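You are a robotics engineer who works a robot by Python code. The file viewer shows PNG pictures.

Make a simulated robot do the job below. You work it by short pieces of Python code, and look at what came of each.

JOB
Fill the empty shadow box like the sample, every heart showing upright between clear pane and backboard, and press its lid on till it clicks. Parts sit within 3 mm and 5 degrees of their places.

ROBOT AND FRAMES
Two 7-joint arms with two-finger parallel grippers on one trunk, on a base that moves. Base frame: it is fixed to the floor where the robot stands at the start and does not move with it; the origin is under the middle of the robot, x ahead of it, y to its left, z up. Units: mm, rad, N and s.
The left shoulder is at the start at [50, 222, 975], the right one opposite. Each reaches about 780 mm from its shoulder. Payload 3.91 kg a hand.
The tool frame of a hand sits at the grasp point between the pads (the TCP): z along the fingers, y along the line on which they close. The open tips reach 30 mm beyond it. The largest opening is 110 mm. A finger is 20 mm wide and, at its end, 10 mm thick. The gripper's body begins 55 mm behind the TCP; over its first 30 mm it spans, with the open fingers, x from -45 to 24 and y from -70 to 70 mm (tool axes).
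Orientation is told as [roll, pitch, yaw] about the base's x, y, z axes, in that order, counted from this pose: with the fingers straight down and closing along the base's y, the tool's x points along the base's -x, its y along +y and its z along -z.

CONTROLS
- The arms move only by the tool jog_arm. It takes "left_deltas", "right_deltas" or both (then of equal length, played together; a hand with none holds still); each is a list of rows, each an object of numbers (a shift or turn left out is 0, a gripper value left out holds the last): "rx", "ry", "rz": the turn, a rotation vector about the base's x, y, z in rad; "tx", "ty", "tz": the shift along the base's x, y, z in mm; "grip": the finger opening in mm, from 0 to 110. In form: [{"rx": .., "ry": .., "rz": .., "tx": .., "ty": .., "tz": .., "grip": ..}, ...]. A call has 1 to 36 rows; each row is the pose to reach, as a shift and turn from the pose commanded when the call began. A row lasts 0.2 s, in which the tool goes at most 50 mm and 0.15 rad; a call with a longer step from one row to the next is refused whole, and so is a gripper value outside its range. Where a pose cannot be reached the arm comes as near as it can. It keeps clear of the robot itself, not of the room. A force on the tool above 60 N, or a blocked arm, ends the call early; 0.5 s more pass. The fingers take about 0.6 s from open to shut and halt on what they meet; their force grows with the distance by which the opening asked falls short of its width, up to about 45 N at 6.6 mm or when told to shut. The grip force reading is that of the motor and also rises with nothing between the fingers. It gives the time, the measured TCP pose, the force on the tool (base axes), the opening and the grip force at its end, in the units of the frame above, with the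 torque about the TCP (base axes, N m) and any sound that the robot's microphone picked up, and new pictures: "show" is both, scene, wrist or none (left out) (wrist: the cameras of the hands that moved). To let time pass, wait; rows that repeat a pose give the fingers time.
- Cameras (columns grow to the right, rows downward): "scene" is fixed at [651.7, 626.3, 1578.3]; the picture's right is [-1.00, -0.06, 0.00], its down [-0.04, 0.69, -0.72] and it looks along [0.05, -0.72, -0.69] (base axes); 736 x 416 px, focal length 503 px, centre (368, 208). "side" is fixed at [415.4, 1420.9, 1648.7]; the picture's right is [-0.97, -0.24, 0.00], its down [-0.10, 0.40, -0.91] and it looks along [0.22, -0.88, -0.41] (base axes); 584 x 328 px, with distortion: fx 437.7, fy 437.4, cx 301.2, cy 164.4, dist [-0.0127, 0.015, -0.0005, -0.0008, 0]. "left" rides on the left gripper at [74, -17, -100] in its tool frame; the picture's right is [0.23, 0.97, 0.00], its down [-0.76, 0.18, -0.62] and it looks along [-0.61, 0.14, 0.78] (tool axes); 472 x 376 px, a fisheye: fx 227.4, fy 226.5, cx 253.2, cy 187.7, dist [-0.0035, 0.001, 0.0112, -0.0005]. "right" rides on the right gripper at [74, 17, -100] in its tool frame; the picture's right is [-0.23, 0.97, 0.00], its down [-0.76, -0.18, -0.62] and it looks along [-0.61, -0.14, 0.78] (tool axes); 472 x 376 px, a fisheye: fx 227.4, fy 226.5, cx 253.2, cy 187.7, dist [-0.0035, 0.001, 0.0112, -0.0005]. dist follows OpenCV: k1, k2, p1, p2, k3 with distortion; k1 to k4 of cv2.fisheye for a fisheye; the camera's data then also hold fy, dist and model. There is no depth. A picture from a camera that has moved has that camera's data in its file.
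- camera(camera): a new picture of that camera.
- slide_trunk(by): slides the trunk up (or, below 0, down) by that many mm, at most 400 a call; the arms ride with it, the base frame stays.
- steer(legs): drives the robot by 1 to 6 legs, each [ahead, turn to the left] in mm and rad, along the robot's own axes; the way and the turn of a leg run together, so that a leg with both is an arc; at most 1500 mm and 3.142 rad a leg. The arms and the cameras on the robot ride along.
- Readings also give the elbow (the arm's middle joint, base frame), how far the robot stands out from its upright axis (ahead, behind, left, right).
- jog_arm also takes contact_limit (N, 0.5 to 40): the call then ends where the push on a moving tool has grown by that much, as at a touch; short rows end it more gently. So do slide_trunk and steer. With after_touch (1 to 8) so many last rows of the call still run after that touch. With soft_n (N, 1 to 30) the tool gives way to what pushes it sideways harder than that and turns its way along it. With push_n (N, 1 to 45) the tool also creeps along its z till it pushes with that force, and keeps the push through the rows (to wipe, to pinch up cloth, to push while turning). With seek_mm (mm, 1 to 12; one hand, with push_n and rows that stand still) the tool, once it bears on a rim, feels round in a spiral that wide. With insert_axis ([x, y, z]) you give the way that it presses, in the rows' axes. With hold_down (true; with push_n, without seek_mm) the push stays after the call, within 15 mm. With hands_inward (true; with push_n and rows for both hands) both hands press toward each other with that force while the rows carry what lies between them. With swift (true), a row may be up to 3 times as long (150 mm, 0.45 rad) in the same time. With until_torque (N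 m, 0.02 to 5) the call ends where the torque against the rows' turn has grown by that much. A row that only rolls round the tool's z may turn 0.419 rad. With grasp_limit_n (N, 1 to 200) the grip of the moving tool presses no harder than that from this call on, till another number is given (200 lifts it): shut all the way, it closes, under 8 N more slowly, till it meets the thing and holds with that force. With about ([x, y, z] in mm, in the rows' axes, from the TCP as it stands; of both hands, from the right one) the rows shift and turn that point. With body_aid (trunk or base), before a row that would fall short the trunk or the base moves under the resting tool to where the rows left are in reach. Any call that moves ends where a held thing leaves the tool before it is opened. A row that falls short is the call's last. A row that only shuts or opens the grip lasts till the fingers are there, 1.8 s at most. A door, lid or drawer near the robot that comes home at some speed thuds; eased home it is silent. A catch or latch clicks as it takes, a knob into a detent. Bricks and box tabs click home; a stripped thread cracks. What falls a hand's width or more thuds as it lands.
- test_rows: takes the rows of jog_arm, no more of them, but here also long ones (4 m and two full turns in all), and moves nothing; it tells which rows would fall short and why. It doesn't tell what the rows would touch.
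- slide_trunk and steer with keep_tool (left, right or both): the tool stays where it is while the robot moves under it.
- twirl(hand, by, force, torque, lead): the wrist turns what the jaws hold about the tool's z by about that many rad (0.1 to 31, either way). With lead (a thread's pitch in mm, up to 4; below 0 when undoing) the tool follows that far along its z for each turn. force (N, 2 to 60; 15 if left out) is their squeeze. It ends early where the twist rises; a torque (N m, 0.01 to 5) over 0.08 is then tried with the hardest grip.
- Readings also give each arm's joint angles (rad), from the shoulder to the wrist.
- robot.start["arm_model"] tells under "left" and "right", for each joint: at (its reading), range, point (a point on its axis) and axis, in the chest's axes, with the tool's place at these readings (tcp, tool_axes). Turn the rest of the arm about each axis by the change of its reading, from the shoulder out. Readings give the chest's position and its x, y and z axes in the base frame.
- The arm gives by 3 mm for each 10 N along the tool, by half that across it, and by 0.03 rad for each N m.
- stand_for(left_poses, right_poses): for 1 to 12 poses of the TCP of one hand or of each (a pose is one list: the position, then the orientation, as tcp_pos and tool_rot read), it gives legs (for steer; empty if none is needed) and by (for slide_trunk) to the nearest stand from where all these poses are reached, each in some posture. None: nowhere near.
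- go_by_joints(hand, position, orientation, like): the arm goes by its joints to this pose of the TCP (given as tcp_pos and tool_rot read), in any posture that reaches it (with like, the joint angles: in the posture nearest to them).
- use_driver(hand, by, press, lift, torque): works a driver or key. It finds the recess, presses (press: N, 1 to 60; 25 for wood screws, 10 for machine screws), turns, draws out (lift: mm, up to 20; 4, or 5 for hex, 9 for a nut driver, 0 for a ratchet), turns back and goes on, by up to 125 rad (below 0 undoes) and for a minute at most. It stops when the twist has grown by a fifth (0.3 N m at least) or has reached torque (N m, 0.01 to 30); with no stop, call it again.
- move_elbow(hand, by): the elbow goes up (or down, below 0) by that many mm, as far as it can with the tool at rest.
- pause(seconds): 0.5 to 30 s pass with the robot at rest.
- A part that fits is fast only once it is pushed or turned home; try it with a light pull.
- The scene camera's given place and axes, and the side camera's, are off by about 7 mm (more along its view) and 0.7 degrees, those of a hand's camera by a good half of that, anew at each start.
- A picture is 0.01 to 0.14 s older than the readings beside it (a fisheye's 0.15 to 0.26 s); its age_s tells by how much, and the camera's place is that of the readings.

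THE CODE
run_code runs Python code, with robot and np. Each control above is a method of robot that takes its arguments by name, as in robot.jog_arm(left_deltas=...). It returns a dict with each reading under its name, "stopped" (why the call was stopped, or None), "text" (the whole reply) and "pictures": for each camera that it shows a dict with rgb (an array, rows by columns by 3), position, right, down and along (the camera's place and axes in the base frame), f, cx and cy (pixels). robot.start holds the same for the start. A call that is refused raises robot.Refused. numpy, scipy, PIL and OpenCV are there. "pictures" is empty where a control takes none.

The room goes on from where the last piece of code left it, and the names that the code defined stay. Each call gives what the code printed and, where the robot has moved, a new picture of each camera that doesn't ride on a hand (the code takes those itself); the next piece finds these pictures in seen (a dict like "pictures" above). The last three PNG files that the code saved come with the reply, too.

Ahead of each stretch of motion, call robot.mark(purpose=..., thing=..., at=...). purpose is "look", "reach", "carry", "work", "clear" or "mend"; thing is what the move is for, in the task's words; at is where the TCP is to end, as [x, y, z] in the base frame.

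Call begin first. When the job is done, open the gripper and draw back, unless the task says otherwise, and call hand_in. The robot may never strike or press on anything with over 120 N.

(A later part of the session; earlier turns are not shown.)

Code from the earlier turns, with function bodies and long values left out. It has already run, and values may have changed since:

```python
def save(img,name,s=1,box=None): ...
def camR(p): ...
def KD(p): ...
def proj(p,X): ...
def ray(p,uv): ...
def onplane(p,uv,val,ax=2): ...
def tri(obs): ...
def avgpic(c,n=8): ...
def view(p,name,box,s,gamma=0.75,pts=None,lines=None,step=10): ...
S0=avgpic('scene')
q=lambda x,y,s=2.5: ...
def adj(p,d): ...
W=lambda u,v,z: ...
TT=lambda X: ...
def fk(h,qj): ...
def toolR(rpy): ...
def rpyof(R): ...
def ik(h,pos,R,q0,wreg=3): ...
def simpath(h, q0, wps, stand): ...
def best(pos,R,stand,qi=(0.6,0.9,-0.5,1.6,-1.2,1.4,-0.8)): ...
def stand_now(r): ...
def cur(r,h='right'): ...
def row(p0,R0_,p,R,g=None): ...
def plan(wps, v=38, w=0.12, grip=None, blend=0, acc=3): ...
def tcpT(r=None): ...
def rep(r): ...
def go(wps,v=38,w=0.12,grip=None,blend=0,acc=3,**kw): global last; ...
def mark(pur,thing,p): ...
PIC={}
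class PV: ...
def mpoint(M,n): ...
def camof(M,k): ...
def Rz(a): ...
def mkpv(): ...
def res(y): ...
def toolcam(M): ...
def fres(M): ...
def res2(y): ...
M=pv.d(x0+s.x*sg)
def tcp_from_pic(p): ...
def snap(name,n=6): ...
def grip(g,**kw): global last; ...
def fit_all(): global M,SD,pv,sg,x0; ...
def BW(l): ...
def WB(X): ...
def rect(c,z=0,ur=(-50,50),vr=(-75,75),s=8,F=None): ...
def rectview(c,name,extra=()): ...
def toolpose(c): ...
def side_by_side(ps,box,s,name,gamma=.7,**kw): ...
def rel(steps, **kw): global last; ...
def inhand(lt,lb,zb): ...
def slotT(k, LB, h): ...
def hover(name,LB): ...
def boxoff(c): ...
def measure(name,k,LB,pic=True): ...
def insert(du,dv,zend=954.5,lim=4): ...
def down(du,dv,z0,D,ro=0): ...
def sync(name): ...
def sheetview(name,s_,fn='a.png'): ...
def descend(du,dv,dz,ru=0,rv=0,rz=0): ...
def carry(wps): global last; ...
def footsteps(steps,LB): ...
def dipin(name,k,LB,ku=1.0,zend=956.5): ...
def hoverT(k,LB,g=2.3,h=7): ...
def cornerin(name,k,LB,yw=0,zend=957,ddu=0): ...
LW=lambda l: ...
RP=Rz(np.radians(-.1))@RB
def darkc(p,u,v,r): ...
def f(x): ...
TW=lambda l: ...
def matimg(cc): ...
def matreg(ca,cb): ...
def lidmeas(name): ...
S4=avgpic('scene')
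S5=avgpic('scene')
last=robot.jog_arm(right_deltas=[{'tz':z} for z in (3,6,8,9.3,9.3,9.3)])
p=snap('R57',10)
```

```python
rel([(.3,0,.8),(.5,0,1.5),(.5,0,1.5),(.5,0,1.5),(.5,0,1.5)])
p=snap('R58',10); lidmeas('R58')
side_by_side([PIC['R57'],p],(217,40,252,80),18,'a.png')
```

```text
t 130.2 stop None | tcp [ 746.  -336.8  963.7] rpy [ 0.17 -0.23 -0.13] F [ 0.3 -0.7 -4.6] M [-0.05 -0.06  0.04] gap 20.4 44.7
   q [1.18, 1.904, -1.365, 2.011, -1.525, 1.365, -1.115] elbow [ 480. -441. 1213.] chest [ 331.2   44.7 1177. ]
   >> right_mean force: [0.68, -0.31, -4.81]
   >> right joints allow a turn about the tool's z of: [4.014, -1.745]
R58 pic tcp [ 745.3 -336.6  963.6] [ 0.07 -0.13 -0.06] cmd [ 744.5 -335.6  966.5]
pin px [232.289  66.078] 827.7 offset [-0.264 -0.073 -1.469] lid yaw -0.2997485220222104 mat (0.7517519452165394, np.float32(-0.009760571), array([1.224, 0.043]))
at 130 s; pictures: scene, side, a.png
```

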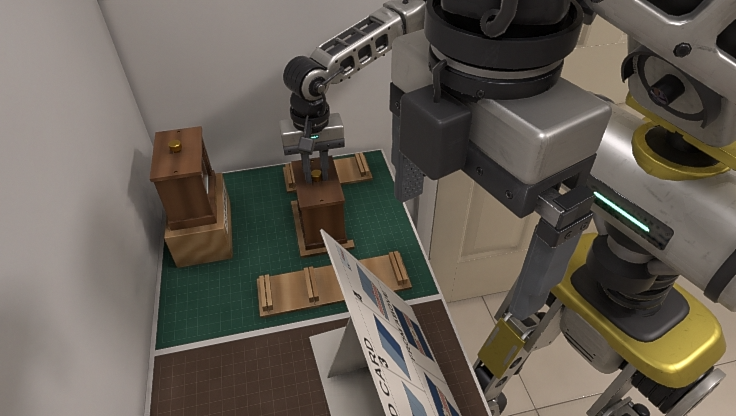

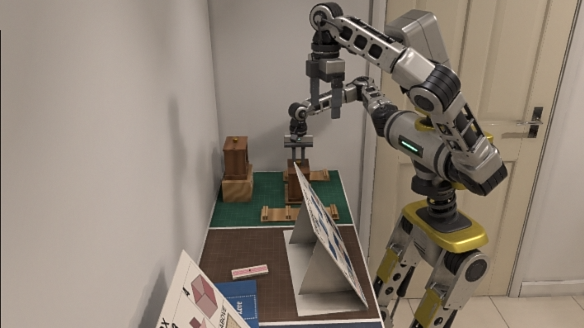

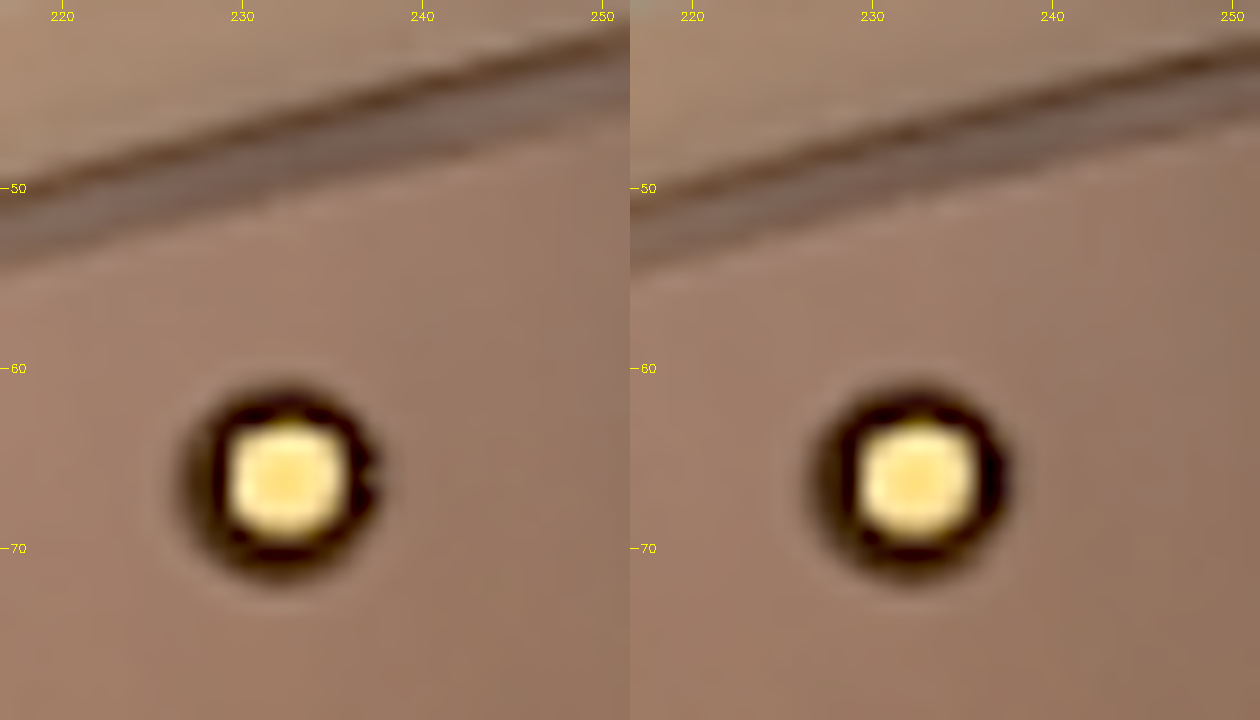

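```python
mark('clear','lid',(625,-370,1060))
last=robot.jog_arm(right_deltas=[{'tz':-1.2},{'tz':-1.5},{'tz':-1.5,'grip':55}]); rep(last)
p=snap('R59',4); sync('R59')
go([((744,-337,1015),RP),((625,-370,1060),RP)],v=32,blend=12,grip=90)
p=snap('R60',8); save(p['rgb'],'r.png',2.5)
c=camof(M,'R60'); uvc=proj(c,W(725,-337,880))[0].astype(int)
view(p,'a.png',(uvc[0]-75,max(0,uvc[1]-80),uvc[0]+75,uvc[1]+85),7)
S6=avgpic('scene'); side_by_side([S0,S6],(140,100,420,390),3,'b.png',step=20)
```

```text
t 131.1 stop None | tcp [ 742.9 -337.   963.4] rpy [ 0.17 -0.29 -0.13] F [ 0.7 -0.1 -0.3] M [ 0.01 -0.    0.01] gap 55.6 0.0
   q [1.18, 1.908, -1.367, 2.012, -1.525, 1.361, -1.115] elbow [ 478. -443. 1209.] chest [ 330.9   45.  1177.1]
   >> right joints allow a turn about the tool's z of: [4.014, -1.745]
R59 pic tcp [ 743.1 -337.6  964.3] [ 0.24 -0.23  0.05] cmd [ 744.5 -335.6  966.5]
t 133.2 stop None | tcp [ 626.2 -370.5 1060.7] rpy [-0.23  0.06 -0.07] F [0.1 0.5 0.8] M [ 0.03 -0.02  0.04] gap 90.5 0.0
   q [1.33, 2.374, -1.204, 2.241, -1.316, 1.618, -1.326] elbow [ 342. -417. 1232.] chest [ 331.    44.9 1177. ]
   >> right joints allow a turn about the tool's z of: [4.363, -1.745]
R60 pic tcp [ 627.  -370.1 1060.8] [-0.17  0.02  0.01] cmd [ 625. -370. 1060.]
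at 133 s; pictures: scene, side, r.png, a.png, b.png
```

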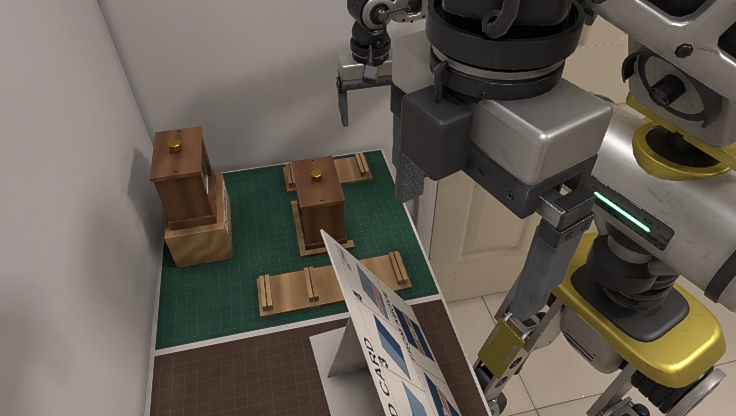

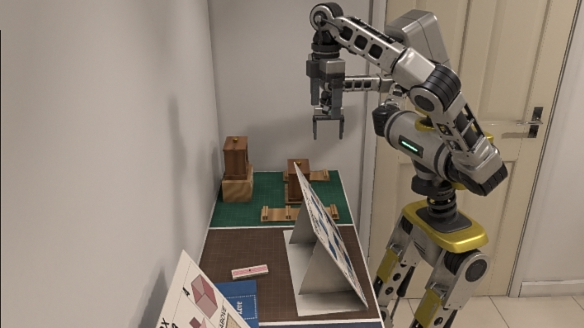

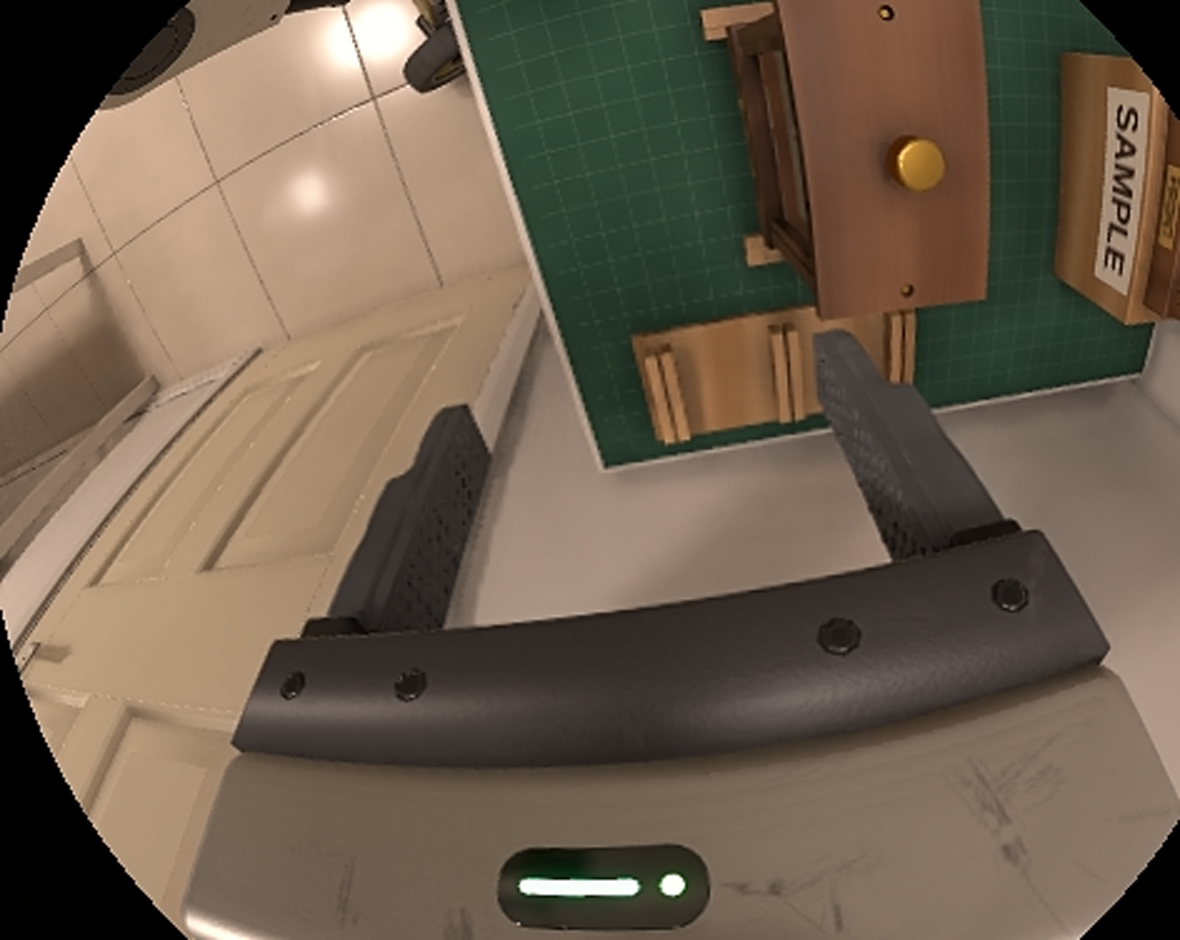

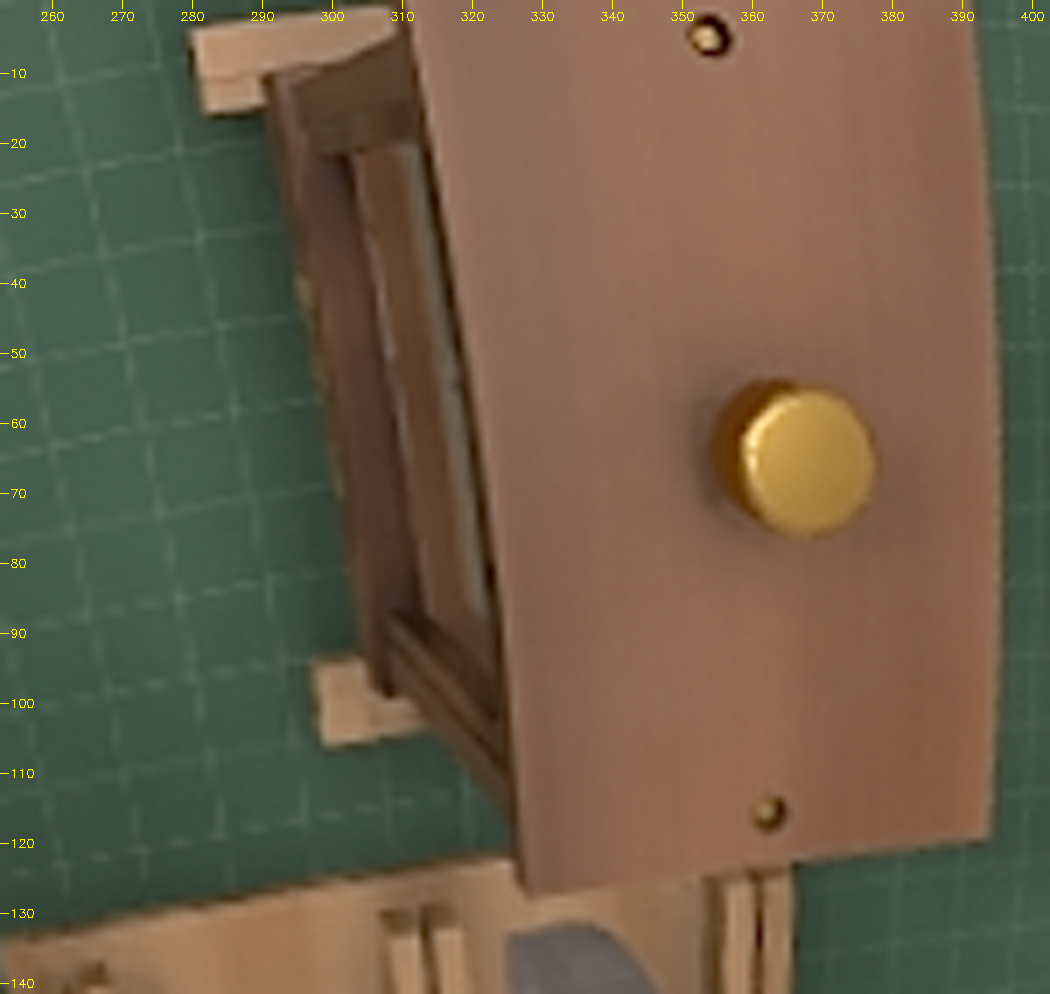

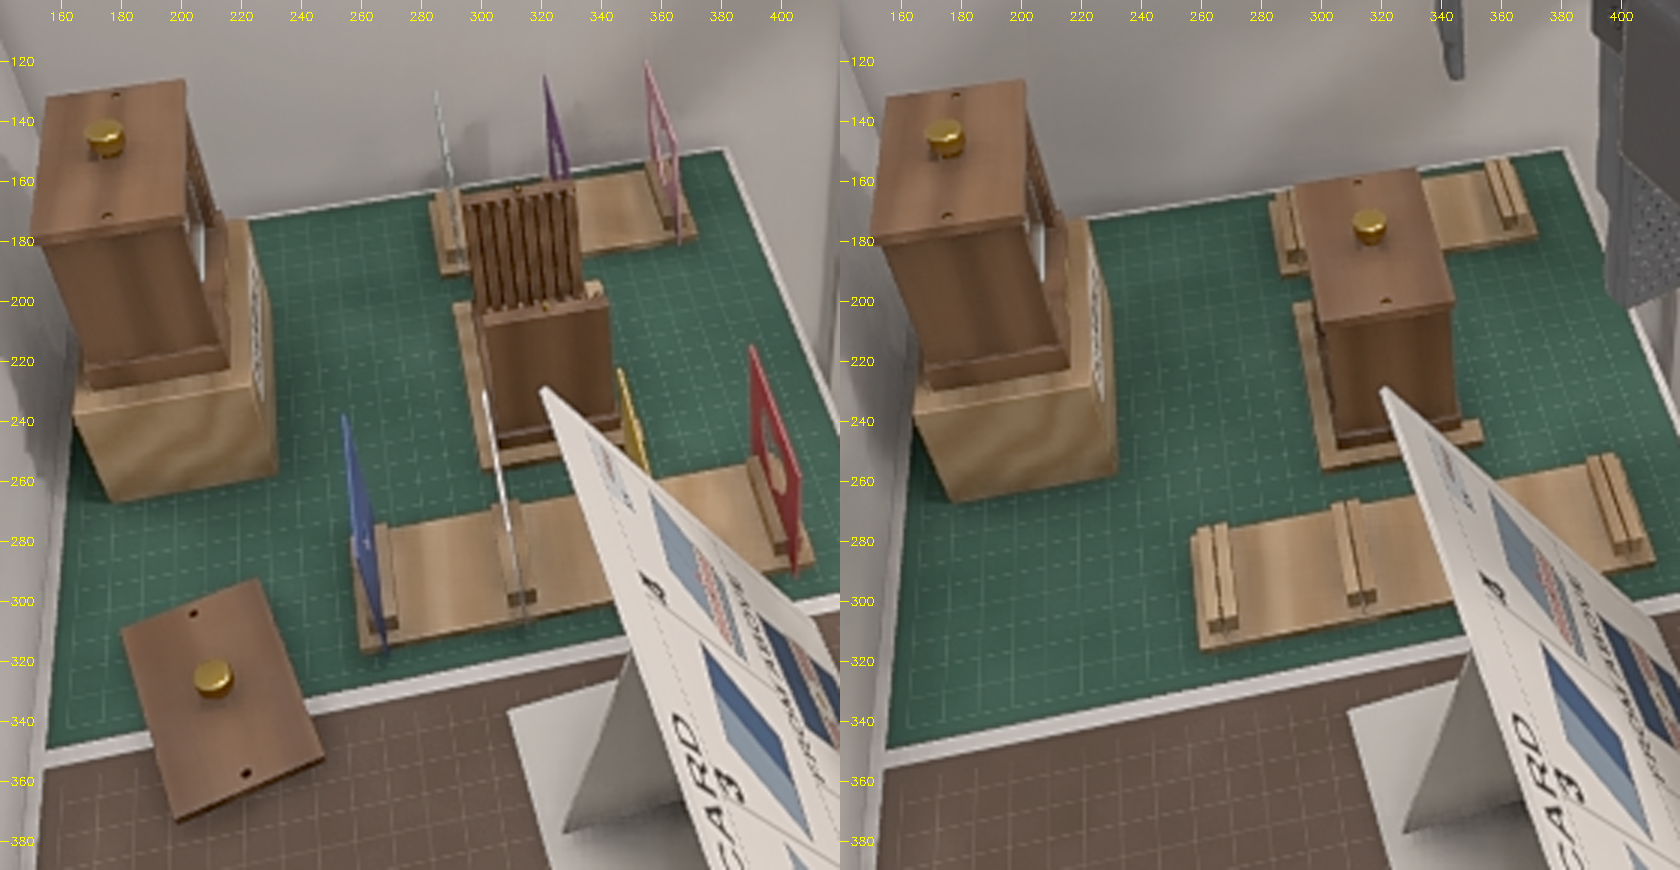

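Request:
hand_in()

```text
Handed in.
```

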